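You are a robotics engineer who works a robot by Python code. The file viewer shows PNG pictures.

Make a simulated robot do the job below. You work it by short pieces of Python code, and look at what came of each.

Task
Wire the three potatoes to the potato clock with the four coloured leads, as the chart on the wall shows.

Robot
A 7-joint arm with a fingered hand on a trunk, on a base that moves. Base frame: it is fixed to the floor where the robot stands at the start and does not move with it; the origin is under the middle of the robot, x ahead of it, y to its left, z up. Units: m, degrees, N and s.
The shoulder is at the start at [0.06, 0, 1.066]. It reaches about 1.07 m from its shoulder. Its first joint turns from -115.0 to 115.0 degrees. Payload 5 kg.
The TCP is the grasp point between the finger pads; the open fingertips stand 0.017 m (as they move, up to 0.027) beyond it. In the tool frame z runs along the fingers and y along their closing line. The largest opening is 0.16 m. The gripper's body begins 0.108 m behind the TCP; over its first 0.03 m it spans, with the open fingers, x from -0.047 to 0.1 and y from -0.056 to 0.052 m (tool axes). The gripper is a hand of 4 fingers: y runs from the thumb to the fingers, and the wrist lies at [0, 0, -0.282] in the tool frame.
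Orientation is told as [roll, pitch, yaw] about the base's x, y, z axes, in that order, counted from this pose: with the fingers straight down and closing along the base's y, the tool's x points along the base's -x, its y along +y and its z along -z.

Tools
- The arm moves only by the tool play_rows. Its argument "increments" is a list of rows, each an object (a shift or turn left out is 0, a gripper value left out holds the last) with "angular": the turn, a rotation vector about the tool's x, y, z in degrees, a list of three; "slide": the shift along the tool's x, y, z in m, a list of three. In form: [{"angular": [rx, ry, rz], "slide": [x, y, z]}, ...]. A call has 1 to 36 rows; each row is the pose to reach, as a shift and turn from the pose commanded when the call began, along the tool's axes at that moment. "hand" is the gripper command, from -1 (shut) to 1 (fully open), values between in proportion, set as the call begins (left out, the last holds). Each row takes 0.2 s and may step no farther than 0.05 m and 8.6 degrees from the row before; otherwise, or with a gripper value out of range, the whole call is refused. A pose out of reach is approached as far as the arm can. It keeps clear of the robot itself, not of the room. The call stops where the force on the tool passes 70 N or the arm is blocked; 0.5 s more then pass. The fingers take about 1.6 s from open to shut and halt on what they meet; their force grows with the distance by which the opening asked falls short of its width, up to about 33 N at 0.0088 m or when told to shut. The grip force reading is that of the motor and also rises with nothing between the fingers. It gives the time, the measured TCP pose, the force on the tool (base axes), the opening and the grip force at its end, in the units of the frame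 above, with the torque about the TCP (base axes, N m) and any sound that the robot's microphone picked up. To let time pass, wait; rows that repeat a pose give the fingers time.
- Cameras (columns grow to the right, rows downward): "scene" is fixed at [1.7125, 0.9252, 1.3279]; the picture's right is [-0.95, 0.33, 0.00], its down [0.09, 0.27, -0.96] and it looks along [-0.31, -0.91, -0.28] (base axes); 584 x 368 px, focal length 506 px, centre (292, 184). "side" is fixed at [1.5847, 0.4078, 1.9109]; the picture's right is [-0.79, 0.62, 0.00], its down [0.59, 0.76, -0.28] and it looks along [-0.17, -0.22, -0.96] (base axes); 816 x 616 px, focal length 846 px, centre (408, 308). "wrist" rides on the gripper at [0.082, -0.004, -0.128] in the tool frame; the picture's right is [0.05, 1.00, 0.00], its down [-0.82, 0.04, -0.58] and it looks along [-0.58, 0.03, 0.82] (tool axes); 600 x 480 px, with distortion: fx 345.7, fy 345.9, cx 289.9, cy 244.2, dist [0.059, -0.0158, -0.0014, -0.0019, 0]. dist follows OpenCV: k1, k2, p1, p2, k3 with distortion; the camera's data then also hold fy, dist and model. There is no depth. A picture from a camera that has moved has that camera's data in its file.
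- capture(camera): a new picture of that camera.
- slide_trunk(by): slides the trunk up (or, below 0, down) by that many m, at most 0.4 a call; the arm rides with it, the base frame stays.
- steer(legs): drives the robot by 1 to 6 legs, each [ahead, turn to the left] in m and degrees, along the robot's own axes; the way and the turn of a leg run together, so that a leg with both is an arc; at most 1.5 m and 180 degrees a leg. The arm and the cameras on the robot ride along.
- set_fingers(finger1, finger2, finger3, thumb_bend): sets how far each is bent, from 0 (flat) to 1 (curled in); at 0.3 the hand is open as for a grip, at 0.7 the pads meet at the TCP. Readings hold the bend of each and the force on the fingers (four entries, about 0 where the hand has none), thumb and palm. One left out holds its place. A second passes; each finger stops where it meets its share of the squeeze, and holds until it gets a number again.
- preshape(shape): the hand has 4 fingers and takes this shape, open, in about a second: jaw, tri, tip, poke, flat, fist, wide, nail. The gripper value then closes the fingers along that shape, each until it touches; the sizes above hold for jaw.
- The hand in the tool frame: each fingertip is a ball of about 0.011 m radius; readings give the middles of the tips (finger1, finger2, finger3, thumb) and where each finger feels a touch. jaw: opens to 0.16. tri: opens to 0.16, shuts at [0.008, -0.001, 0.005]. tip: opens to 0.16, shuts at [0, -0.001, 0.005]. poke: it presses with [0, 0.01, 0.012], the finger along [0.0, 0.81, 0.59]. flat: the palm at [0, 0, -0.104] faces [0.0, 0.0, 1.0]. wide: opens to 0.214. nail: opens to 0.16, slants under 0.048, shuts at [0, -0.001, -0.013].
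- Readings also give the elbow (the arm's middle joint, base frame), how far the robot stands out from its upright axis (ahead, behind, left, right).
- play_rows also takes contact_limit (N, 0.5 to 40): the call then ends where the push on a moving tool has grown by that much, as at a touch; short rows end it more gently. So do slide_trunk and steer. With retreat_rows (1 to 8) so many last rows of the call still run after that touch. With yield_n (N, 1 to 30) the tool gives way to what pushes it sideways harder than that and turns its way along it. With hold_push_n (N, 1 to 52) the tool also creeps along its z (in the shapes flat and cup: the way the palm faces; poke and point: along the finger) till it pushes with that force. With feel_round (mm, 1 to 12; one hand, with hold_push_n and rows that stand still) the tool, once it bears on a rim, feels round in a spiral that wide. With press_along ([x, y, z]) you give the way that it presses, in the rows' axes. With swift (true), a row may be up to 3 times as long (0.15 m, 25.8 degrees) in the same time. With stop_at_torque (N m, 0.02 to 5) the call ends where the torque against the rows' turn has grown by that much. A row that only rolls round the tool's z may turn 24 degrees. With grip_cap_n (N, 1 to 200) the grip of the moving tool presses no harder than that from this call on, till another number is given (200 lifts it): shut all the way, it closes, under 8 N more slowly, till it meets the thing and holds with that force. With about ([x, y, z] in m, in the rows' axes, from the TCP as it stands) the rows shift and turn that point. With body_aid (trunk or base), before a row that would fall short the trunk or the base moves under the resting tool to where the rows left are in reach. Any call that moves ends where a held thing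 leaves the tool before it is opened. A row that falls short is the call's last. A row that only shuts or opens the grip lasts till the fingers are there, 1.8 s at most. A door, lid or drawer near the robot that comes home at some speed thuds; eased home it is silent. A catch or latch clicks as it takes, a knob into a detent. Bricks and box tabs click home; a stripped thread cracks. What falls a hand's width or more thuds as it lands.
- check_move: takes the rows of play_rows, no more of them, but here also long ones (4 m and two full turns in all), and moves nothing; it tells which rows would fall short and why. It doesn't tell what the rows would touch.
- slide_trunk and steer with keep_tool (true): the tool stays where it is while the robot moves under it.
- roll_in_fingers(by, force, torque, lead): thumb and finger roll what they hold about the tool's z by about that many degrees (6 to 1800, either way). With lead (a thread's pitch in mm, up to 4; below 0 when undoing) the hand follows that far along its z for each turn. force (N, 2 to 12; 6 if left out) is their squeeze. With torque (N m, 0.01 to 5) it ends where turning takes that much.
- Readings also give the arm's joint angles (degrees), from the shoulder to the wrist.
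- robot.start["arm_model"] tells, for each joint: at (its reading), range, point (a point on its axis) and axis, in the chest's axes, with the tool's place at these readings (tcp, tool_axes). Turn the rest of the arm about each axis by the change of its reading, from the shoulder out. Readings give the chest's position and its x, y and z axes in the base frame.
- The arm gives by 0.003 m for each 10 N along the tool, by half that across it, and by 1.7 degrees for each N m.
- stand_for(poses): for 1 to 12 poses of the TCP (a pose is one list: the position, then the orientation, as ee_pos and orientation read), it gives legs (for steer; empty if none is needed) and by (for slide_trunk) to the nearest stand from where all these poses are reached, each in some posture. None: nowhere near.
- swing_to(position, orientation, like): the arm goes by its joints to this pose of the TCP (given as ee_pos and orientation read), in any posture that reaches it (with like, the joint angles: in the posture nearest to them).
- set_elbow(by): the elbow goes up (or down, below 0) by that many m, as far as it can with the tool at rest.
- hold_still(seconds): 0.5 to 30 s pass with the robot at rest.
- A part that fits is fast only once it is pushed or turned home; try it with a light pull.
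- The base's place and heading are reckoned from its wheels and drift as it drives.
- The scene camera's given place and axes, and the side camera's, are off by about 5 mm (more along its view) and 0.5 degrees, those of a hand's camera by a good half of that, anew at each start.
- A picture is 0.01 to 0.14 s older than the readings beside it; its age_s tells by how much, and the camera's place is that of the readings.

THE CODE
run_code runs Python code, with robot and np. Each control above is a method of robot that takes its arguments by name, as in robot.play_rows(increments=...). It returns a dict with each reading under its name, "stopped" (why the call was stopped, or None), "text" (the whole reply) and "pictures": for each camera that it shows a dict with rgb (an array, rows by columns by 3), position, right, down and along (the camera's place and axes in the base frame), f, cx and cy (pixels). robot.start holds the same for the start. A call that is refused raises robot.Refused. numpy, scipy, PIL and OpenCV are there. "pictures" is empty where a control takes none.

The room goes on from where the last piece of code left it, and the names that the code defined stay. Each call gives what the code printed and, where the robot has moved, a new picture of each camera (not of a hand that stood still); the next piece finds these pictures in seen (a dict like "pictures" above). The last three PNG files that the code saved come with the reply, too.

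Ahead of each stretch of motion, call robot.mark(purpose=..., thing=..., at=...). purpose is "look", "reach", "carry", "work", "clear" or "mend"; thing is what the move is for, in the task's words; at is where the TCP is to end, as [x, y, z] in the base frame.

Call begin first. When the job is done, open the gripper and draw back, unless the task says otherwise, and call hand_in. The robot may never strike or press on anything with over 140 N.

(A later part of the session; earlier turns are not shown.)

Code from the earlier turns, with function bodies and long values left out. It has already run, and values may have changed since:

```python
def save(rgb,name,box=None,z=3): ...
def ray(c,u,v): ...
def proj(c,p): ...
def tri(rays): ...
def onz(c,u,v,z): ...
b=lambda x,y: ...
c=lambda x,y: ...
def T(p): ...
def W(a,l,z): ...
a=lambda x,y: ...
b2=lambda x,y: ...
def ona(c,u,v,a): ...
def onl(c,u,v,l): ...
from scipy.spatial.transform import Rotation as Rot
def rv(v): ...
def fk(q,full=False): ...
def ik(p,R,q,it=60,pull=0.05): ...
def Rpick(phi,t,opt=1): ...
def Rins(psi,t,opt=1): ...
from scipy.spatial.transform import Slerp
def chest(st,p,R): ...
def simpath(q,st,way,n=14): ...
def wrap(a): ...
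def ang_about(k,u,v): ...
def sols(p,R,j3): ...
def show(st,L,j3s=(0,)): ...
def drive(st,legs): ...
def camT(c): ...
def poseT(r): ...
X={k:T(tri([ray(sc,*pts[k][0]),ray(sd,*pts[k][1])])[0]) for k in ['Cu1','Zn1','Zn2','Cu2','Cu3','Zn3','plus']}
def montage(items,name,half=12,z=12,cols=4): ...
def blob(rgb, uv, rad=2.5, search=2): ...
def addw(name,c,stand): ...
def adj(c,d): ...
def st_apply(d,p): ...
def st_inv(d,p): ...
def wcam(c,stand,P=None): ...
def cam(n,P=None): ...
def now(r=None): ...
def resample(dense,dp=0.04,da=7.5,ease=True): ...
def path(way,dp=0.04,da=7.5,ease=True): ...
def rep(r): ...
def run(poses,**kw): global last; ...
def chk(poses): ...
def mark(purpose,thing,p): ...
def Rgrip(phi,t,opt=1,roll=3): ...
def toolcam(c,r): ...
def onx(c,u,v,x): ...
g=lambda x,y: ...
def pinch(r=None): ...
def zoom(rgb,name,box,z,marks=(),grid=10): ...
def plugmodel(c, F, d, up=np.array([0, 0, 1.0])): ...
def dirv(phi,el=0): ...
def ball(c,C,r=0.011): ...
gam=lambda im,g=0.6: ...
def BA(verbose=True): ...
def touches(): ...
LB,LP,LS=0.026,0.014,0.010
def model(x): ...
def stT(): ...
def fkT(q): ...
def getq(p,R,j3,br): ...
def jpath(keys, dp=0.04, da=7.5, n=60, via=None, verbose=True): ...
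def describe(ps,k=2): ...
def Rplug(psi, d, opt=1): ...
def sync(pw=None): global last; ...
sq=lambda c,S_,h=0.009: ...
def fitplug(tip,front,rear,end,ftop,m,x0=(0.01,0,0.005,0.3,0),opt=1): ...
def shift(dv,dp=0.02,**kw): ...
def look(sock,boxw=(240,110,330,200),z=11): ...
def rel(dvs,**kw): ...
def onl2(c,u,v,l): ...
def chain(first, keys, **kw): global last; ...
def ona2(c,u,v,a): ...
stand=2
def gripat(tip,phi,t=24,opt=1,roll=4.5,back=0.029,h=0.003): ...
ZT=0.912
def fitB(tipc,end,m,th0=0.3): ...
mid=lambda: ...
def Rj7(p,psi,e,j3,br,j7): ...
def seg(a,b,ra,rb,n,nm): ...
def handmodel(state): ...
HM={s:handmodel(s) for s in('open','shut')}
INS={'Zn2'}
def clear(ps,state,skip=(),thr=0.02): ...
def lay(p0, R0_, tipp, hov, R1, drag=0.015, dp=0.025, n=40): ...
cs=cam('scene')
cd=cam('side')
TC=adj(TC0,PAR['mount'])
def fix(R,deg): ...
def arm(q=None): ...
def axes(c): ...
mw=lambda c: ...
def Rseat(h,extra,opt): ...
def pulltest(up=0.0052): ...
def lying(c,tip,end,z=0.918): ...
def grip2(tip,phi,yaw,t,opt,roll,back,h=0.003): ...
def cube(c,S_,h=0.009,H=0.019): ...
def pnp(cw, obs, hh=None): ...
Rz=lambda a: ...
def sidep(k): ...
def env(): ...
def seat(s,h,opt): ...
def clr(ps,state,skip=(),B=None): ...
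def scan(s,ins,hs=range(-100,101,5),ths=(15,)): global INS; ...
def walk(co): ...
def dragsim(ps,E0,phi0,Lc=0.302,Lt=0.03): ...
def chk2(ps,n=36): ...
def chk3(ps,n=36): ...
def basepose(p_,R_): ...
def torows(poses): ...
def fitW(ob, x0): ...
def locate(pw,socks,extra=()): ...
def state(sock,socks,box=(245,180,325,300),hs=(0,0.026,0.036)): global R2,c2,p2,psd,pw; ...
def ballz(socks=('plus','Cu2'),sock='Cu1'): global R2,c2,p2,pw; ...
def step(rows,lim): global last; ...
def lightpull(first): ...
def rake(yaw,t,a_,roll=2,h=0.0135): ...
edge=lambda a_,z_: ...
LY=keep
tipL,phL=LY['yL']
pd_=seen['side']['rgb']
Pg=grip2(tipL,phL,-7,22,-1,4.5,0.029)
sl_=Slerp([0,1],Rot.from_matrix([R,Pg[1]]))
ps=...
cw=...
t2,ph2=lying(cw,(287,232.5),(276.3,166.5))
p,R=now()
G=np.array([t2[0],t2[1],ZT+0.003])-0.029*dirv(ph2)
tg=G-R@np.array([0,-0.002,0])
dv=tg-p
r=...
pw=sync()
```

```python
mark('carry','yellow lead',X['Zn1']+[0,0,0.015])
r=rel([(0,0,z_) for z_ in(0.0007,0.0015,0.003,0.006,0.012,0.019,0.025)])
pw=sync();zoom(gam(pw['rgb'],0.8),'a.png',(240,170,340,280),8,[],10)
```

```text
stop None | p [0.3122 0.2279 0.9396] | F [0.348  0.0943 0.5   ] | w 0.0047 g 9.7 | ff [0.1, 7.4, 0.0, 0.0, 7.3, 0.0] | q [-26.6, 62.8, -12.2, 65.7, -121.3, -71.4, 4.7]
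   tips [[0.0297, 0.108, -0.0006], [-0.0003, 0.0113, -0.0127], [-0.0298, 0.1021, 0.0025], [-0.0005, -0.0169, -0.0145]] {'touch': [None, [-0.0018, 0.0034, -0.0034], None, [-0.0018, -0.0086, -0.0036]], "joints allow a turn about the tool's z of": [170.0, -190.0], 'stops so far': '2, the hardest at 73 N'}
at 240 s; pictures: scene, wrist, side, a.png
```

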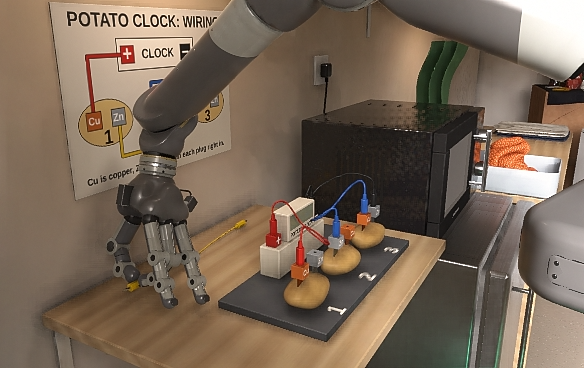

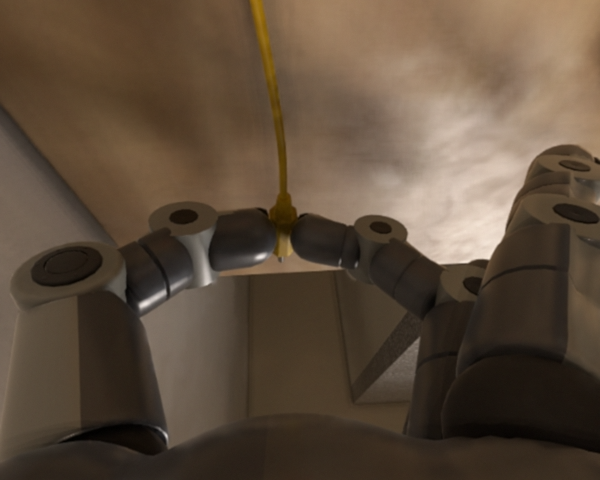

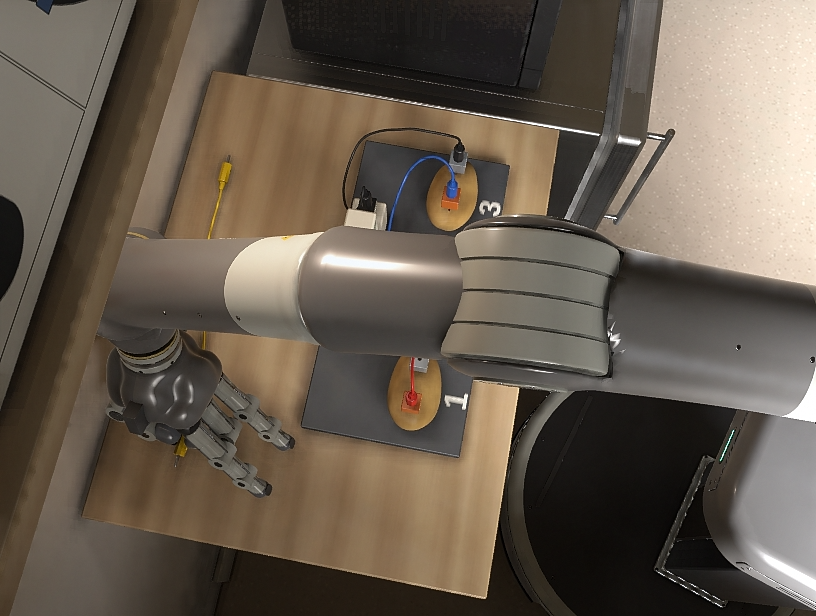

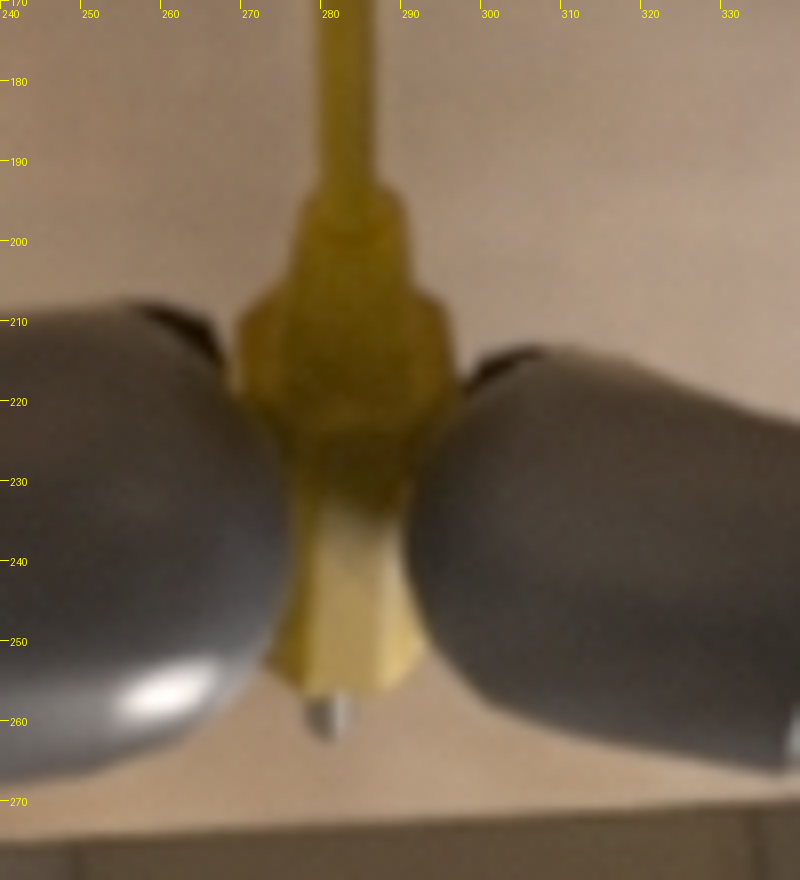

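```python
Fh,dh=fitB((281,259.3),(283.8,196.5),mid(),th0=0.38)
zoom(gam(pw['rgb'],0.8),'a.png',(240,170,340,280),8,plugmodel(TC,Fh,dh,np.array([0,0,-1.])),10)
LY.pop('yL')
th=np.degrees(np.arcsin(dh[2]))
scan('Zn1',INS,hs=range(-110,111,5),ths=(th,))
scan('Cu2',INS,hs=range(-110,111,5),ths=(th,))
scan('Cu2',INS|{'Zn1'},hs=range(-110,111,5),ths=(th,))
show(stT(),[('Zn1 %d'%h,(X['Zn1']+[0,0,0.03],Rplug(h,dh,-1))) for h in(-90,-80,-70,-60)]+[('Cu2 %d'%h,(X['Cu2']+[0,0,0.03],Rplug(h,dh,-1))) for h in(-70,-60)],(-20,0,20))
```

```text
F [-0.0144 -0.0025  0.0013] d [-0.9344  0.0057  0.3562] theta 20.9 [-0.  -0.  -0.  -0.1 -0.  -0.  -0.   0. ]
Zn1 A 20.867769696512706 -90:2/24 -85:10/24 -80:18/22 -75:19/20 -70:15/18 -65:11/16 -60:7/13 -55:3/9 -50:-1/5 5:5/1 10:8/4 15:3/-1 60:-1/2 65:3/4 70:6/8 75:6/4
Zn1 B 20.867769696512706 -110:15/18 -105:19/20 -100:20/22 -95:21/24 -90:21/25 -85:20/23 -80:18/20 -75:16/18 -70:14/15 -65:13/13 -60:10/11 -55:5/8 -50:1/6
Cu2 A 20.867769696512706 5:5/1 10:8/3 15:2/-1 60:-1/2 65:3/4
Cu2 B 20.867769696512706 -80:2/-1 -75:9/4 -70:14/10 -65:12/13 -60:10/11 -55:6/8 -50:1/6
Cu2 A 20.867769696512706 5:5/1 10:8/3 15:2/-1 60:-1/2 65:3/4
Cu2 B 20.867769696512706 -65:6/6 -60:10/10 -55:6/8 -50:1/6
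(np.float64(-0.4234197601340617), np.float64(0.10784296482704343), np.float64(1.2649342361813831), np.float64(-17.396835524443183))
 Zn1 -90   [-66, 53, -20, 108, -66, 85, -142] [163, -85, 87] | [-49, 50, 0, 108, -83, 98, -138] [156, -98, 102] | [-33, 53, 20, 108, -101, 113, -139] [154, -113, 116]
 Zn1 -80   [-69, 50, -20, 115, -72, 78, -135] [152, -78, 88] | [-52, 48, 0, 115, -88, 92, -133] [146, -92, 102] | [-34, 50, 20, 115, -105, 108, -135] [144, -108, 115]
 Zn1 -70   [-72, 48, -20, 123, -79, 71, -127] [140, -71, 92] | [-54, 46, 0, 123, -95, 87, -127] [135, -87, 104] | [-35, 48, 20, 123, -111, 104, -130] [134, -104, 115]
 Zn1 -60   [-75, 46, -20, 130, -90, 67, -118] [127, -67, 98] | [-55, 44, 0, 130, -104, 83, -120] [124, -83, 108] | [-36, 46, 20, 130, -118, 101, -126] [124, -101, 116]
 Cu2 -70   [-57, 46, -20, 132, -99, 65, -113] [117, -65, 102] | [-38, 43, 0, 132, -112, 82, -118] [115, -82, 109] | [-18, 46, 20, 132, -125, 100, -125] [116, -100, 116]
 Cu2 -60   [-58, 45, -20, 139, -114, 65, -103] [101, -65, 112] | [-37, 42, 0, 139, -125, 82, -111] [103, -82, 116] | [-17, 45, 20, 139, -137, 100, -122] [105, -100, 120]
at 240 s; pictures: a.png
```

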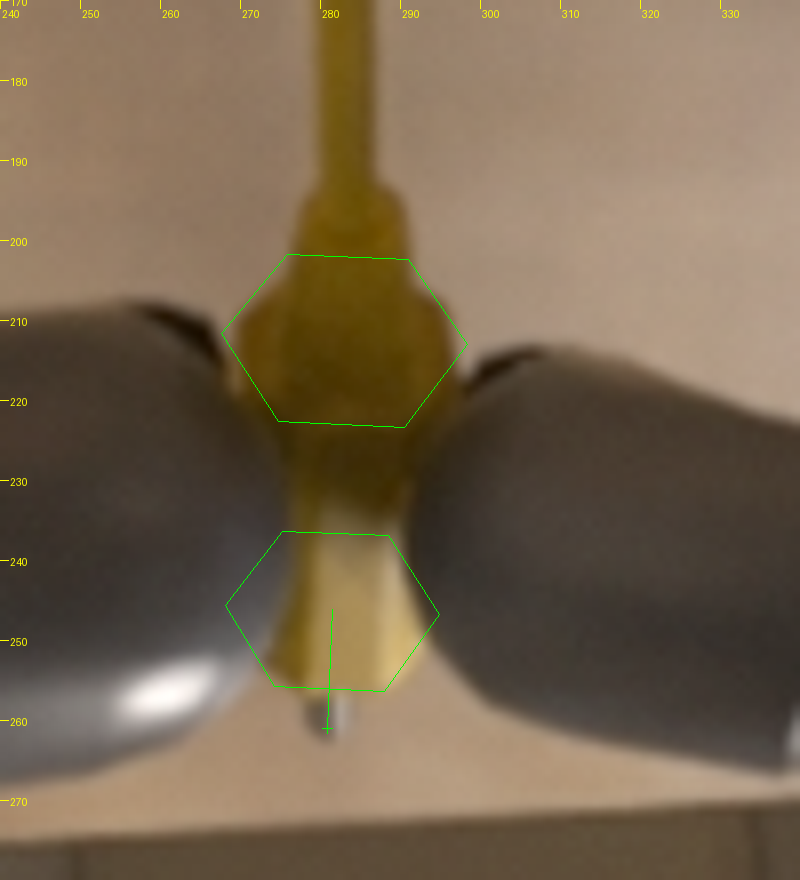

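```python
hZ=-80
Rs=Rplug(hZ,dh,-1);off=Rs@(Fh+LP*dh)
hov=X['Zn1']+[-0.013,0,0.045]-off
p,R=now()
k1=(hov+[0.0,0.0,0.03],Rs,0,1)
ps=chain([(p+[-0.004,0,0.03],R)],[k1],via=[(0,0.25,(0.275,0.222,1.05)),(0,0.55,(0.18,0.19,1.12)),(0,0.8,(0.09,0.125,1.125))])
ps=resample([now()]+ps+[(hov,Rs)])
clear(ps,'shut',thr=0.05);chk2(ps);describe(ps)
E0=LY['yR'][0]-0.05*dirv(LY['yR'][1]);E,ph_=dragsim(ps,E0,LY['yR'][1]);print(E,ph_,E+0.05*dirv(ph_))
```

```text
miss 0.000 qmin [ -55.   12.  -12.   68. -122.  -73. -139.] qmax [-26.  60.   0. 137. -88.  96.   6.] end [ -52.   37.    0.  121.  -88.   96. -139.]
clearance mm: {'Cu1plug': '7 idle@12', 'table': '22 idle@0', 'wall': '23 thumb@0', 'board': '31 idle@0', 'Cu1': '43 idle@12'}
22 every row is in reach
[0.311 0.227 0.953] z [-0.06  0.38 -0.92] x [-0.08 -0.92 -0.38] low idle 0.940 cam 1.015
[0.3   0.226 1.001] z [ 0.11  0.42 -0.9 ] x [-0.09 -0.9  -0.43] low idle 0.970 cam 1.055
[0.279 0.223 1.044] z [ 0.35  0.35 -0.87] x [-0.06 -0.92 -0.4 ] low idle 0.988 cam 1.098
[0.246 0.215 1.082] z [ 0.52  0.2  -0.83] x [-0.03 -0.97 -0.25] low idle 1.008 cam 1.146
[0.204 0.2   1.111] z [ 0.62  0.02 -0.78] x [-0.02 -1.   -0.03] low idle 1.031 cam 1.193
[0.164 0.181 1.121] z [ 0.65 -0.18 -0.74] x [-0.02 -0.98  0.22] low idle 1.034 cam 1.223
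[0.125 0.154 1.124] z [ 0.62 -0.37 -0.69] x [-0.03 -0.89  0.45] low idle 1.037 cam 1.244
[0.094 0.129 1.125] z [ 0.56 -0.56 -0.62] x [-0.03 -0.75  0.66] low idle 1.046 cam 1.257
[0.073 0.111 1.121] z [ 0.45 -0.72 -0.52] x [-0.   -0.59  0.81] low idle 1.056 cam 1.259
[0.057 0.097 1.111] z [ 0.29 -0.86 -0.42] x [ 0.03 -0.43  0.9 ] low idle 1.062 cam 1.247
[0.05  0.09  1.087] z [ 0.16 -0.92 -0.36] x [ 0.06 -0.35  0.93] low idle 1.047 cam 1.219
[0.259 0.042 0.918] -31.330188570803 [0.3017 0.016  0.918 ]
at 240 s; pictures: scene, wrist, side
```

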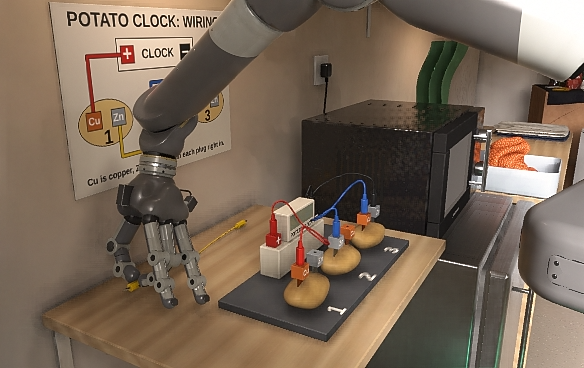

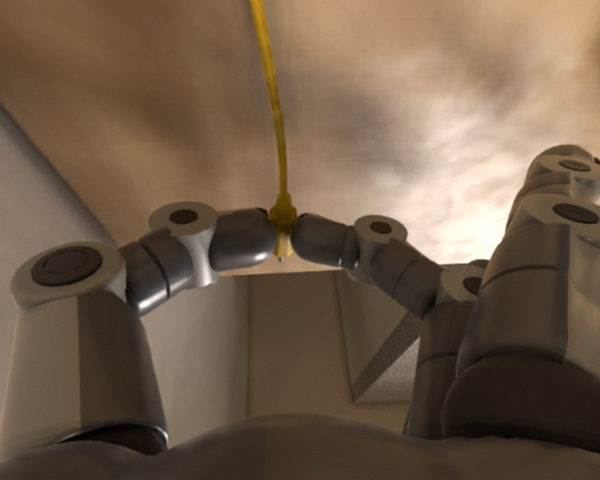

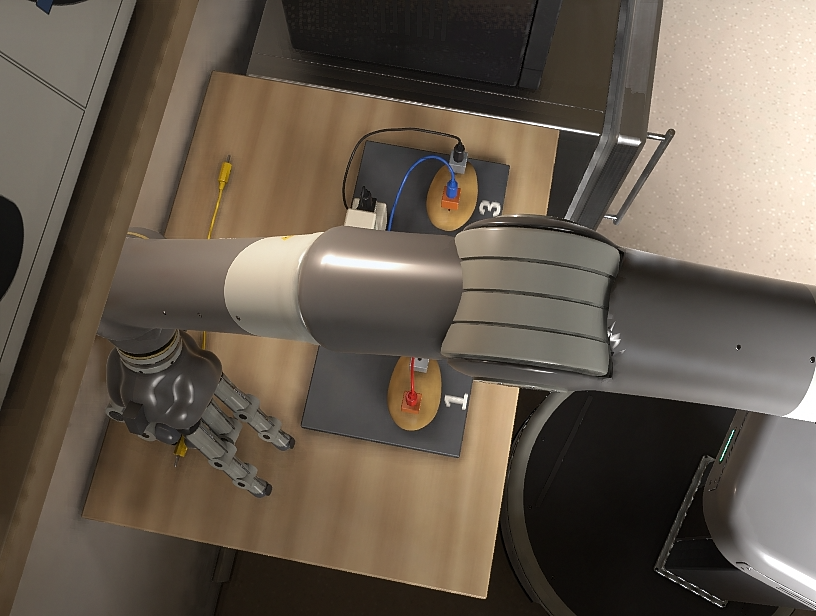

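```python
def plan_cu2(h,via,up=0.045,verbose=True):
    Rs=Rplug(h,dh,-1);hov=X['Cu2']+[0,0,up]-Rs@(Fh+LP*dh);p,R=now()
    ps=chain([(p+[-0.004,0,0.03],R)],[(hov+[0.0,0.0,0.03],Rs,0,1)],via=via,verbose=verbose)
    return resample([now()]+ps+[(hov,Rs)])
ps=plan_cu2(-67,[(0,0.25,(0.285,0.2,1.05)),(0,0.55,(0.21,0.12,1.14)),(0,0.8,(0.11,0.02,1.14))])
clear(ps,'shut',thr=0.05);describe(ps)
E,ph_=dragsim(ps,E0,LY['yR'][1]);tp=E+0.05*dirv(ph_);print(E,ph_,tp)
keep=dict(LY);LY.clear();kI=set(INS);INS=kI|{'Cu2'}
for tp_,f_ in((tp,ph_),(tp+[-0.015,0,0],ph_),(tp+[0,0.02,0],ph_+10)):
  for opt in(1,-1):
    P_=gripat(tp_,f_,22,opt);print(opt,np.round(tp_,3),round(f_));clear([P_],'open',thr=0.04);show(stT(),[('pick',P_)],(-20,0,20))
scan('Zn1',INS,hs=range(-110,111,5),ths=(21,))
LY=keep;INS=kI
```

```text
miss 0.000 qmin [ -37.    9.  -12.   68. -122.  -73. -126.] qmax [ -26.   60.    0.  144. -112.   82.    6.] end [ -37.   30.    0.  138. -112.   82. -126.]
clearance mm: {'table': '22 idle@0', 'wall': '24 thumb@0', 'Zn2plug': '24 idle@13', 'board': '31 idle@0', 'plusplug': '33 idle@9', 'display': '48 idle@9'}
[0.311 0.227 0.953] z [-0.06  0.38 -0.92] x [-0.08 -0.92 -0.38] low idle 0.940 cam 1.015
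[0.302 0.219 1.003] z [ 0.12  0.4  -0.91] x [-0.06 -0.91 -0.41] low idle 0.971 cam 1.061
[0.285 0.2   1.05 ] z [ 0.35  0.32 -0.88] x [-0.02 -0.94 -0.35] low idle 0.993 cam 1.110
[0.259 0.172 1.098] z [ 0.53  0.17 -0.83] x [ 0.01 -0.98 -0.2 ] low idle 1.023 cam 1.167
[0.224 0.135 1.134] z [ 0.65 -0.01 -0.76] x [ 0.   -1.    0.02] low idle 1.051 cam 1.218
[0.183 0.093 1.14 ] z [ 0.68 -0.22 -0.7 ] x [-0.03 -0.96  0.26] low idle 1.049 cam 1.242
[0.137 0.048 1.14 ] z [ 0.64 -0.41 -0.64] x [-0.06 -0.86  0.5 ] low idle 1.050 cam 1.259
[0.103 0.012 1.138] z [ 0.58 -0.59 -0.57] x [-0.04 -0.72  0.7 ] low idle 1.058 cam 1.269
[ 0.081 -0.013  1.126] z [ 0.49 -0.73 -0.48] x [ 0.02 -0.54  0.84] low idle 1.062 cam 1.262
[ 0.066 -0.033  1.106] z [ 0.38 -0.84 -0.37] x [ 0.12 -0.36  0.93] low idle 1.063 cam 1.239
[ 0.064 -0.035  1.073] z [ 0.37 -0.86 -0.36] x [ 0.13 -0.33  0.93] low idle 1.033 cam 1.205
[ 0.273  -0.0193  0.918 ] -20.0026681408199 [ 0.32   -0.0364  0.918 ]
1 [ 0.32  -0.036  0.918] -20
clearance mm: {'table': '1 thumb@0', 'display': '4 body@0', 'board': '20 idle@0', 'clock': '23 idle@0', 'plusplug': '35 body@0', 'minus': '38 idle@0'}
(np.float64(-0.4234197601340617), np.float64(0.10784296482704343), np.float64(1.2649342361813831), np.float64(-17.396835524443183))
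 pick      [-26, 52, -20, 97, 16, 16, 85] [-156, -16, -87] | [-11, 50, 0, 97, -41, 18, 132] [148, -18, -39] | [4, 52, 20, 97, -74, 29, 151] [120, -29, -15]
-1 [ 0.32  -0.036  0.918] -20
clearance mm: {'display': '-26 cam@0', 'clock': '-4 cam@0', 'table': '1 thumb@0', 'plus': '25 cam@0', 'plusplug': '28 cam@0'}
(np.float64(-0.4234197601340617), np.float64(0.10784296482704343), np.float64(1.2649342361813831), np.float64(-17.396835524443183))
 pick      [-23, 51, -20, 98, 53, 19, -133] [-117, -19, 57] | [-7, 49, 0, 98, -1, 11, -84] [-175, -11, 102] | [8, 51, 20, 98, -61, 18, -37] [128, -18, 152]
1 [ 0.305 -0.036  0.918] -20
clearance mm: {'display': '-9 body@0', 'table': '1 thumb@0', 'board': '5 idle@0', 'clock': '8 idle@0', 'minus': '23 idle@0', 'plusplug': '27 body@0', 'minusplug': '31 idle@0', 'plus': '35 body@0'}
(np.float64(-0.4234197601340617), np.float64(0.10784296482704343), np.float64(1.2649342361813831), np.float64(-17.396835524443183))
 pick      [-26, 51, -20, 100, 19, 14, 83] [-154, -14, -90] | [-11, 49, 0, 100, -45, 16, 137] [143, -16, -35] | [5, 51, 20, 100, -77, 28, 154] [117, -28, -12]
-1 [ 0.305 -0.036  0.918] -20
clearance mm: {'display': '-35 cam@0', 'clock': '-4 cam@0', 'table': '1 thumb@0', 'plus': '25 cam@0', 'plusplug': '28 cam@0', 'minusplug': '29 body@0', 'minus': '35 body@0'}
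(np.float64(-0.4234197601340617), np.float64(0.10784296482704343), np.float64(1.2649342361813831), np.float64(-17.396835524443183))
 pick      [-23, 50, -20, 102, 59, 18, -138] [-112, -18, 51] | [-7, 48, 0, 102, 1, 9, -85] [-174, -9, 100] | [9, 50, 20, 102, -65, 17, -32] [123, -17, 157]
1 [ 0.32  -0.016  0.918] -10
clearance mm: {'display': '-2 body@0', 'table': '1 thumb@0', 'clock': '27 idle@0', 'plusplug': '32 body@0', 'board': '36 idle@0', 'plus': '39 body@0'}
(np.float64(-0.4234197601340617), np.float64(0.10784296482704343), np.float64(1.2649342361813831), np.float64(-17.396835524443183))
 pick      [-26, 51, -20, 99, 35, 15, 58] [-137, -15, -115] | [-11, 49, 0, 99, -32, 13, 116] [155, -13, -58] | [5, 51, 20, 99, -73, 24, 142] [119, -24, -26]
-1 [ 0.32  -0.016  0.918] -10
clearance mm: {'display': '-32 cam@0', 'clock': '-4 cam@0', 'table': '1 thumb@0', 'plus': '31 cam@0', 'plusplug': '34 cam@0'}
(np.float64(-0.4234197601340617), np.float64(0.10784296482704343), np.float64(1.2649342361813831), np.float64(-17.396835524443183))
 pick      [-22, 51, -20, 99, 60, 22, -150] [-109, -22, 41] | [-7, 49, 0, 99, 21, 12, -115] [-153, -12, 71] | [8, 51, 20, 99, -48, 15, -57] [140, -15, 130]
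Zn1 A 21 -90:2/24 -85:10/24 -80:18/22 -75:19/20 -70:15/18 -65:11/16 -60:7/13 -55:3/9 -50:-1/5 5:5/1 10:8/4 15:3/-1 60:-1/2 65:3/4
Zn1 B 21 -110:15/18 -105:19/20 -100:20/22 -95:21/24 -90:21/25 -85:20/23 -80:18/20 -75:16/18 -70:14/15 -65:13/13 -60:10/11 -55:6/8 -50:1/6
at 240 s; pictures: none, as the robot has not moved
```

```python
ps=plan_cu2(-67,[(0,0.25,(0.295,0.155,1.04)),(0,0.5,(0.255,0.065,1.12)),(0,0.72,(0.17,0.0,1.13)),(0,0.88,(0.09,-0.028,1.112))],up=0.04)
clear(ps,'shut',thr=0.06);describe(ps,1)
E,ph_=dragsim(ps,E0,LY['yR'][1]);tp=E+0.05*dirv(ph_);print(E,ph_,tp)
keep=dict(LY);LY.clear();kI=set(INS);INS=kI|{'Cu2'}
for t_ in(22,16):
    P_=gripat(tp,ph_,t_,1);clear([P_],'open',thr=0.04)
show(stT(),[('pick',P_)]+[('Zn1A %d'%h,(X['Zn1']+[0,0,0.03],Rplug(h,np.array([0.94,0,0.342]),1))) for h in(-80,-72)],(-20,0,20))
LY=keep;INS=kI
clear([(X['Cu2']-Rplug(-67,dh,-1)@Fh,Rplug(-67,dh,-1))],'shut',thr=0.04)
```

```text
miss 0.000 qmin [ -37.   14.  -12.   68. -122.  -73. -125.] qmax [ -22.   60.    0.  141. -113.   82.    6.] end [ -37.   31.    0.  138. -113.   82. -125.]
clearance mm: {'plusplug': '7 idle@10', 'display': '15 idle@8', 'Zn2plug': '21 idle@13', 'table': '22 idle@0', 'wall': '24 thumb@0', 'board': '31 idle@0', 'plus': '39 idle@7', 'clock': '40 idle@6', 'Cu2': '46 idle@14', 'Zn2': '49 idle@13', 'Cu1plug': '53 body@20', 'minusplug': '56 idle@11', 'Cu3plug': '58 idle@13'}
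[0.311 0.227 0.953] z [-0.06  0.38 -0.92] x [-0.08 -0.92 -0.38] low idle 0.940 cam 1.015
[0.308 0.219 0.977] z [-0.    0.39 -0.92] x [-0.09 -0.92 -0.39] low idle 0.959 cam 1.038
[0.305 0.199 0.997] z [ 0.12  0.39 -0.91] x [-0.09 -0.91 -0.4 ] low idle 0.966 cam 1.055
[0.301 0.178 1.018] z [ 0.25  0.36 -0.9 ] x [-0.09 -0.92 -0.39] low idle 0.974 cam 1.076
[0.295 0.157 1.038] z [ 0.36  0.3  -0.88] x [-0.08 -0.93 -0.35] low idle 0.983 cam 1.099
[0.289 0.135 1.06 ] z [ 0.46  0.22 -0.86] x [-0.08 -0.95 -0.29] low idle 0.995 cam 1.125
[0.28  0.113 1.084] z [ 0.54  0.13 -0.83] x [-0.08 -0.97 -0.21] low idle 1.010 cam 1.153
[0.269 0.09  1.104] z [ 0.6   0.03 -0.8 ] x [-0.1  -0.99 -0.11] low idle 1.025 cam 1.180
[0.256 0.068 1.118] z [ 0.64 -0.07 -0.77] x [-0.12 -0.99  0.  ] low idle 1.036 cam 1.201
[0.239 0.048 1.124] z [ 0.65 -0.18 -0.74] x [-0.13 -0.98  0.12] low idle 1.036 cam 1.216
[0.217 0.03  1.127] z [ 0.65 -0.29 -0.71] x [-0.15 -0.96  0.25] low idle 1.036 cam 1.228
[0.193 0.013 1.129] z [ 0.63 -0.38 -0.68] x [-0.16 -0.92  0.37] low idle 1.037 cam 1.239
[0.169 0.    1.129] z [ 0.6  -0.47 -0.64] x [-0.15 -0.86  0.49] low idle 1.039 cam 1.247
[ 0.144 -0.011  1.126] z [ 0.57 -0.55 -0.61] x [-0.13 -0.8   0.59] low idle 1.040 cam 1.252
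[ 0.119 -0.019  1.121] z [ 0.53 -0.62 -0.58] x [-0.1  -0.72  0.69] low idle 1.041 cam 1.252
[ 0.098 -0.025  1.115] z [ 0.49 -0.68 -0.54] x [-0.05 -0.64  0.77] low idle 1.043 cam 1.250
[ 0.084 -0.03   1.11 ] z [ 0.45 -0.74 -0.49] x [ 0.01 -0.55  0.83] low idle 1.046 cam 1.246
[ 0.073 -0.033  1.105] z [ 0.42 -0.8  -0.44] x [ 0.06 -0.46  0.89] low idle 1.051 cam 1.241
[ 0.065 -0.035  1.1  ] z [ 0.38 -0.85 -0.38] x [ 0.12 -0.36  0.93] low idle 1.057 cam 1.233
[ 0.064 -0.035  1.082] z [ 0.37 -0.86 -0.36] x [ 0.13 -0.33  0.93] low idle 1.042 cam 1.214
[ 0.064 -0.035  1.068] z [ 0.37 -0.86 -0.36] x [ 0.13 -0.33  0.93] low idle 1.028 cam 1.200
[ 0.2852 -0.0699  0.918 ] -20.085332852669374 [ 0.3321 -0.0871  0.918 ]
clearance mm: {'table': '1 thumb@0', 'display': '16 body@0', 'board': '32 idle@0', 'clock': '36 idle@0', 'minusplug': '39 body@0'}
clearance mm: {'table': '2 thumb@0', 'display': '31 body@0', 'board': '32 idle@0'}
(np.float64(-0.4234197601340617), np.float64(0.10784296482704343), np.float64(1.2649342361813831), np.float64(-17.396835524443183))
 pick      [-20, 56, -20, 87, 13, 30, 78] [-152, -30, -87] | [-6, 54, 0, 87, -23, 29, 104] [172, -29, -61] | [8, 56, 20, 87, -55, 36, 123] [143, -36, -39]
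 Zn1A -80  [-70, 51, -20, 115, -72, 79, 44] [153, -79, -91] | [-52, 49, 0, 115, -89, 93, 47] [147, -93, -78] | [-34, 51, 20, 115, -106, 109, 45] [145, -109, -65]
 Zn1A -72  [-72, 49, -20, 121, -78, 73, 50] [143, -73, -89] | [-54, 47, 0, 121, -94, 89, 52] [138, -89, -76] | [-35, 49, 20, 121, -110, 106, 48] [137, -106, -65]
clearance mm: {'Cu2': '7 thumb@0', 'Zn2plug': '15 thumb@0', 'Zn2': '18 thumb@0', 'display': '20 thumb@0', 'Cu1plug': '22 body@0', 'Zn1': '23 body@0', 'plusplug': '36 thumb@0', 'potato2': '37 thumb@0', 'Cu1': '38 body@0'}
at 240 s; pictures: none, as the robot has not moved
```

```python
sc=seen['scene']['rgb']
zoom(gam(sc,0.8),'a.png',(255,160,395,290),7,[],10)
zoom(gam(pd_,0.8),'b.png',(320,115,490,370),4,[],10)
```

```text
at 240 s; pictures: a.png, b.png
```

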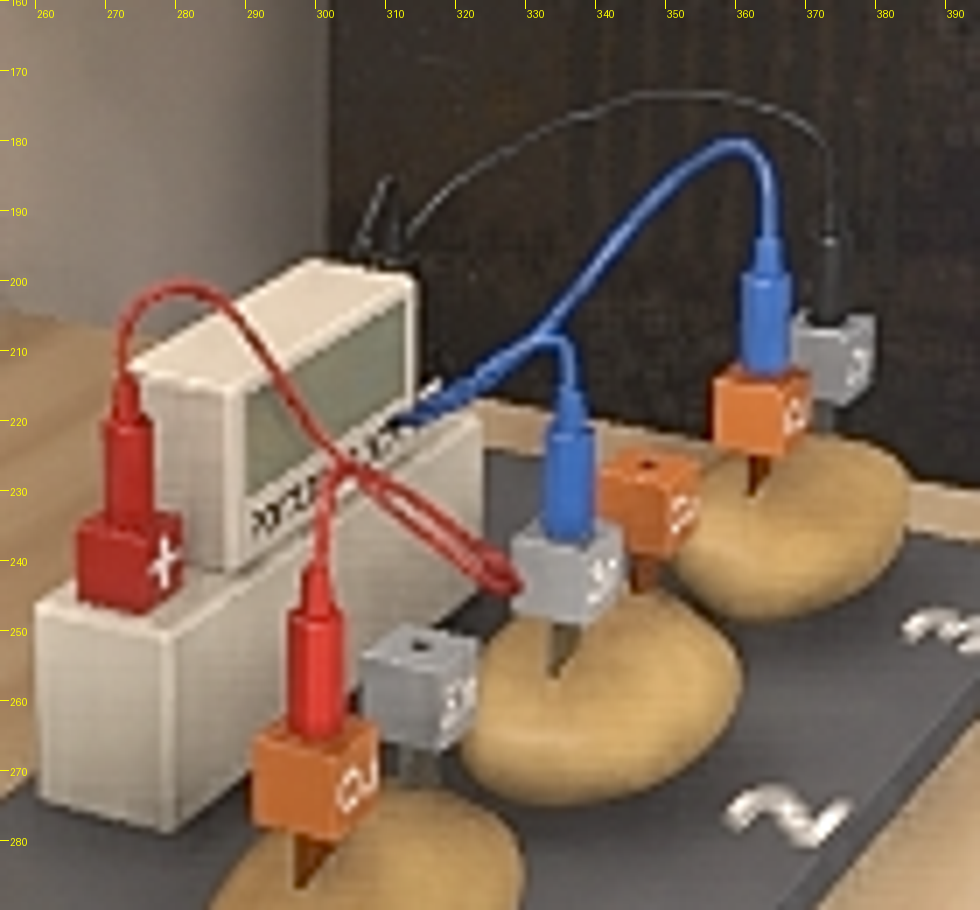

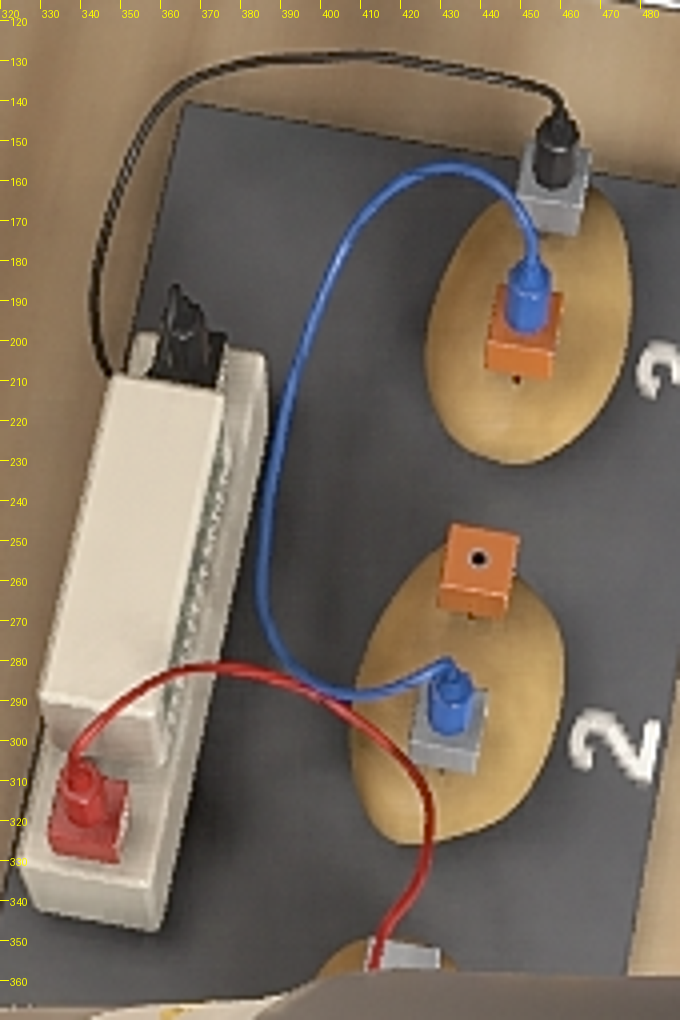

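```python
def curve3(side_pts,scene_poly,zr=(0.96,1.1)):
    sp=np.array(scene_poly,float);d=np.concatenate([np.linspace(sp[i],sp[i+1],20) for i in range(len(sp)-1)]);o=[]
    for u,v in side_pts:
        zs=np.arange(*zr,0.001);P=[onz(cd,u,v,z) for z in zs];e=[np.linalg.norm(d-proj(cs,q),axis=1).min() for q in P];i=int(np.argmin(e));o.append(P[i]);print(np.round(P[i],3),'%.1f'%e[i],end='; ')
    print();return np.array(o)
B1=curve3([(429,281),(420,285),(408,288.5),(398,286.5)],[(336,215),(336,210),(333,208),(325,213),(316,219),(311,221)])
B2=curve3([(389,277),(386,260),(388,235),(392,214),(400,190),(409,170),(420,160),(432,156.5),(444,161),(452,172)],[(311,221),(318,217),(326,211),(333,206),(340,197),(348,187),(356,181),(361,180.5),(364.5,185),(365,193)])
R1=curve3([(341,299),(350,290),(362,283),(376,281.5),(392,285),(406,291.5),(419,302),(426.5,315)],[(273,212),(273.5,205),(278,201.5),(284,201.5),(290,207),(297,217),(304,226),(315,236),(327,245)])
Rs=Rplug(-67,dh,-1);hov=X['Cu2']+[0,0,0.04]-Rs@(Fh+LP*dh);p,R=now()
Rm=Rplug(-75,dh,-1)
ps=chain([(p+[-0.003,0,0.03],R)],[(np.array([0.262,0.035,1.125]),Rm,0,1),(hov+[0.0,0.0,0.025],Rs,0,1)],via=[(0,0.4,(0.295,0.17,1.06)),(0,0.75,(0.29,0.09,1.115)),(1,0.6,(0.13,-0.022,1.118))])
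ps=resample([now()]+ps+[(hov,Rs)])
clear(ps,'shut',thr=0.06);describe(ps,1)
E,ph_=dragsim(ps,E0,LY['yR'][1]);tp=E+0.05*dirv(ph_);print(E,ph_,tp)
def cordclr(ps,pts,state='shut'):
    C,rr,nm=HM[state];o=[]
    for p_,R_ in ps:
        Wd=C@R_.T+p_;D=np.linalg.norm(Wd[:,None]-pts[None],axis=2)-np.array(rr)[:,None];i=np.unravel_index(D.argmin(),D.shape);o.append('%.0f%s'%(D.min()*1000,nm[i[0]][0]))
    print(' '.join(o))
cordclr(ps,np.r_[B1,B2]);cordclr(ps,R1)
```

```text
[0.069 0.019 1.048] 0.2; [0.078 0.023 1.043] 0.3; [0.091 0.026 1.032] 0.2; [0.103 0.023 1.023] 0.2; 
[0.115 0.012 1.015] 0.2; [ 0.123 -0.01   1.008] 0.2; [ 0.128 -0.042  1.003] 0.2; [ 0.128 -0.069  1.003] 0.2; [ 0.124 -0.098  1.008] 0.1; [ 0.117 -0.118  1.024] 0.2; [ 0.106 -0.125  1.041] 0.3; [ 0.093 -0.125  1.053] 0.2; [ 0.078 -0.12   1.059] 0.1; [ 0.067 -0.11   1.054] 0.2; 
[0.158 0.058 1.054] 0.1; [0.15  0.047 1.055] 0.0; [0.141 0.03  1.035] 0.2; [0.129 0.018 1.009] 0.1; [0.112 0.013 0.993] 0.1; [0.095 0.015 0.985] 0.1; [0.078 0.024 0.982] 0.3; [0.067 0.041 0.992] 1.9; 
miss 0.000 qmin [ -43.   32.  -12.   67. -122.  -73. -158.] qmax [ -26.   60.    0.  138. -100.   92.    6.] end [ -37.   32.    0.  138. -113.   82. -124.]
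clearance mm: {'table': '22 idle@0', 'wall': '23 thumb@0', 'board': '31 idle@0', 'Zn2plug': '33 thumb@26', 'plusplug': '42 idle@16', 'display': '45 idle@17', 'clock': '53 idle@13', 'Cu1plug': '53 body@26', 'plus': '58 idle@14'}
[0.311 0.227 0.953] z [-0.06  0.38 -0.92] x [-0.08 -0.92 -0.38] low idle 0.940 cam 1.015
[0.309 0.225 0.974] z [ 0.    0.4  -0.92] x [-0.06 -0.92 -0.4 ] low idle 0.953 cam 1.034
[0.307 0.221 0.983] z [ 0.12  0.41 -0.9 ] x [-0.01 -0.91 -0.41] low idle 0.948 cam 1.040
[0.306 0.217 0.993] z [ 0.23  0.39 -0.89] x [ 0.05 -0.92 -0.39] low idle 0.945 cam 1.051
[0.304 0.213 1.001] z [ 0.33  0.34 -0.88] x [ 0.1  -0.94 -0.32] low idle 0.943 cam 1.065
[0.302 0.208 1.01 ] z [ 0.41  0.27 -0.87] x [ 0.15 -0.96 -0.23] low idle 0.944 cam 1.081
[0.301 0.203 1.018] z [ 0.48  0.2  -0.86] x [ 0.18 -0.98 -0.12] low idle 0.948 cam 1.098
[0.3   0.198 1.026] z [ 0.53  0.12 -0.84] x [ 0.21 -0.98 -0.01] low idle 0.954 cam 1.116
[0.299 0.192 1.033] z [ 0.58  0.04 -0.81] x [ 0.23 -0.97  0.12] low idle 0.956 cam 1.133
[0.297 0.186 1.041] z [ 0.61 -0.05 -0.79] x [ 0.23 -0.94  0.24] low idle 0.960 cam 1.151
[0.296 0.18  1.049] z [ 0.64 -0.14 -0.76] x [ 0.23 -0.9   0.37] low idle 0.967 cam 1.167
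[0.295 0.173 1.056] z [ 0.66 -0.23 -0.72] x [ 0.23 -0.84  0.48] low idle 0.976 cam 1.182
[0.295 0.165 1.065] z [ 0.66 -0.33 -0.67] x [ 0.22 -0.78  0.59] low idle 0.987 cam 1.197
[0.294 0.156 1.074] z [ 0.65 -0.43 -0.62] x [ 0.2  -0.7   0.69] low idle 1.001 cam 1.210
[0.293 0.144 1.084] z [ 0.63 -0.52 -0.57] x [ 0.18 -0.62  0.77] low idle 1.017 cam 1.222
[0.293 0.129 1.095] z [ 0.59 -0.62 -0.51] x [ 0.16 -0.54  0.83] low idle 1.035 cam 1.233
[0.292 0.112 1.105] z [ 0.53 -0.72 -0.46] x [ 0.13 -0.46  0.88] low idle 1.051 cam 1.242
[0.29  0.092 1.114] z [ 0.44 -0.8  -0.41] x [ 0.1  -0.41  0.91] low idle 1.065 cam 1.249
[0.281 0.066 1.121] z [ 0.33 -0.87 -0.37] x [ 0.09 -0.37  0.93] low idle 1.077 cam 1.254
[0.259 0.036 1.124] z [ 0.25 -0.9  -0.36] x [ 0.09 -0.34  0.93] low idle 1.085 cam 1.256
[0.227 0.014 1.124] z [ 0.22 -0.91 -0.34] x [ 0.12 -0.32  0.94] low idle 1.088 cam 1.255
[ 0.19  -0.002  1.122] z [ 0.22 -0.92 -0.33] x [ 0.14 -0.3   0.94] low idle 1.090 cam 1.252
[ 0.153 -0.015  1.12 ] z [ 0.24 -0.92 -0.32] x [ 0.16 -0.28  0.95] low idle 1.089 cam 1.248
[ 0.115 -0.026  1.114] z [ 0.28 -0.91 -0.31] x [ 0.15 -0.28  0.95] low idle 1.081 cam 1.242
[ 0.079 -0.034  1.101] z [ 0.34 -0.88 -0.33] x [ 0.14 -0.3   0.94] low idle 1.064 cam 1.231
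[ 0.064 -0.035  1.082] z [ 0.37 -0.86 -0.36] x [ 0.13 -0.33  0.93] low idle 1.042 cam 1.214
[ 0.064 -0.035  1.068] z [ 0.37 -0.86 -0.36] x [ 0.13 -0.33  0.93] low idle 1.028 cam 1.200
[ 0.2977 -0.0705  0.918 ] -24.124825892197148 [ 0.3434 -0.0909  0.918 ]
199c 193c 182c 174c 171c 171c 168i 164i 159i 154i 148i 142i 136i 133i 131i 121i 114i 108i 98i 84i 72i 55i 49i 56i 57t 40t 30t
144c 134c 121c 111c 105c 103c 104i 100i 96i 91i 85i 79i 73i 69i 67i 57i 47i 42i 40i 40i 44i 59i 70t 56t 52t 48t 39t
at 240 s; pictures: none, as the robot has not moved
```

```python
ps=chain([(p+[-0.003,0,0.03],R)],[(np.array([0.262,0.03,1.112]),Rm,0,1),(hov+[0.0,0.0,0.018],Rs,0,1)],via=[(0,0.4,(0.295,0.165,1.06)),(0,0.75,(0.29,0.085,1.107)),(1,0.6,(0.13,-0.024,1.103))])
ps=resample([now()]+ps+[(hov,Rs)])
clear(ps,'shut',thr=0.04);cordclr(ps,np.r_[B1,B2,R1])
E,ph_=dragsim(ps,E0,LY['yR'][1]);tp=E+0.05*dirv(ph_);print(E,ph_,tp)
if chk2(ps):
    mark('carry','yellow lead',X['Cu2']-Rs@Fh)
    run(ps,hand=-1,grip_cap_n=200)
    pw=sync();cw=wcam(camT(pw),stand)
```

```text
miss 0.000 qmin [ -42.   33.  -12.   67. -122.  -73. -157.] qmax [ -26.   60.    0.  138. -101.   91.    6.] end [ -37.   33.    0.  138. -113.   82. -123.]
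clearance mm: {'table': '22 idle@0', 'wall': '23 thumb@0', 'board': '31 idle@0', 'Zn2plug': '33 thumb@26', 'display': '37 idle@18', 'plusplug': '39 idle@17'}
144c 134c 121c 111c 105c 102c 102i 98i 94i 88i 83i 77i 71i 66i 65i 57i 46i 40i 36i 31i 31i 44i 37i 41i 41t 40t 30t
[ 0.2986 -0.0747  0.918 ] -23.99821882986479 [ 0.3442 -0.0951  0.918 ]
27 every row is in reach
stop None | p [ 0.0632 -0.0346  1.069 ] | F [-0.7245  0.2347  0.    ] | w 0.0013 g 14.3 | ff [0.0, 17.5, 0.0, 0.1, 17.4, 0.1] | q [-79.8, 48.2, -44.2, 137.1, -87.6, 45.6, -113.3]
   tips [[0.0299, 0.0934, 0.0046], [-0.0008, 0.0114, -0.0111], [-0.0288, 0.1031, 0.0006], [0.0002, -0.016, -0.0127]] {'touch': [None, [-0.0015, 0.0043, -0.0024], None, [-0.0019, -0.0084, -0.0017]], "joints allow a turn about the tool's z of": [360.0, -60.0], 'stops so far': '2, the hardest at 73 N'}
at 246 s; pictures: scene, wrist, side
```

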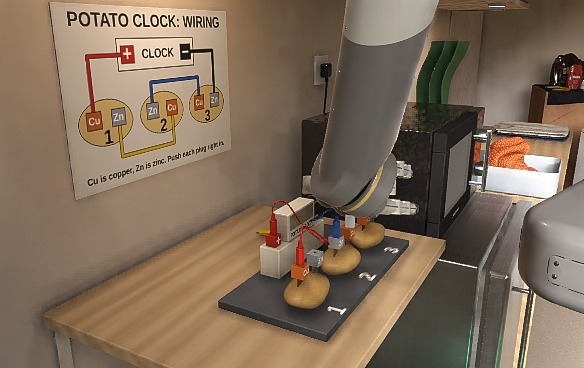

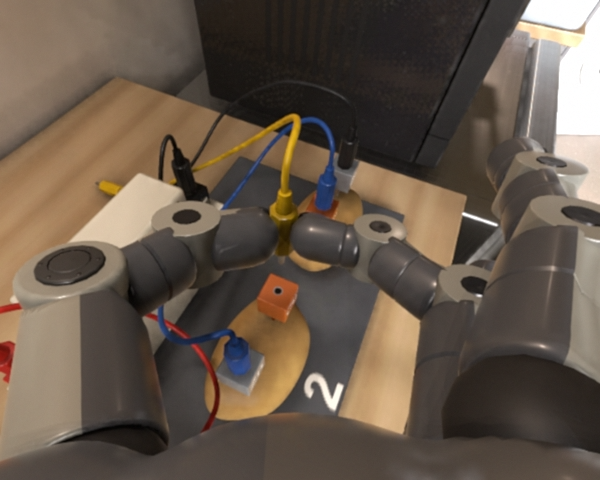

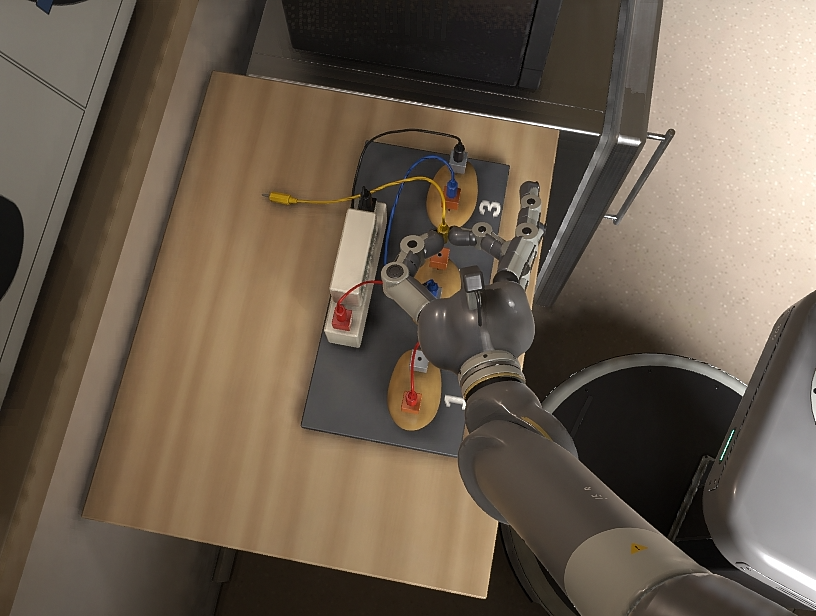

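```python
zoom(gam(pw['rgb'],0.7),'a.png',(245,185,325,330),7,plugmodel(TC,Fh,dh,np.array([0,0,-1.]))+[proj(cw,X['Cu2'])],5)
psd=seen['side']['rgb'];p,R=now();tipw=p+R@(Fh+LP*dh)
zoom(gam(psd,0.7),'b.png',(415,210,475,275),14,[proj(cd,X['Cu2']),proj(cd,tipw),proj(cd,p+R@Fh),proj(cd,p+R@(Fh-(LB+LS)*dh))],5)
zoom(gam(psd,0.7),'c.png',(250,110,470,260),4.5,[],10)
print(tipw-X['Cu2'],R@dh)
```

```text
[0.0011 0.0004 0.0417] [ 0.0012 -0.0023 -1.    ]
at 246 s; pictures: a.png, b.png, c.png
```

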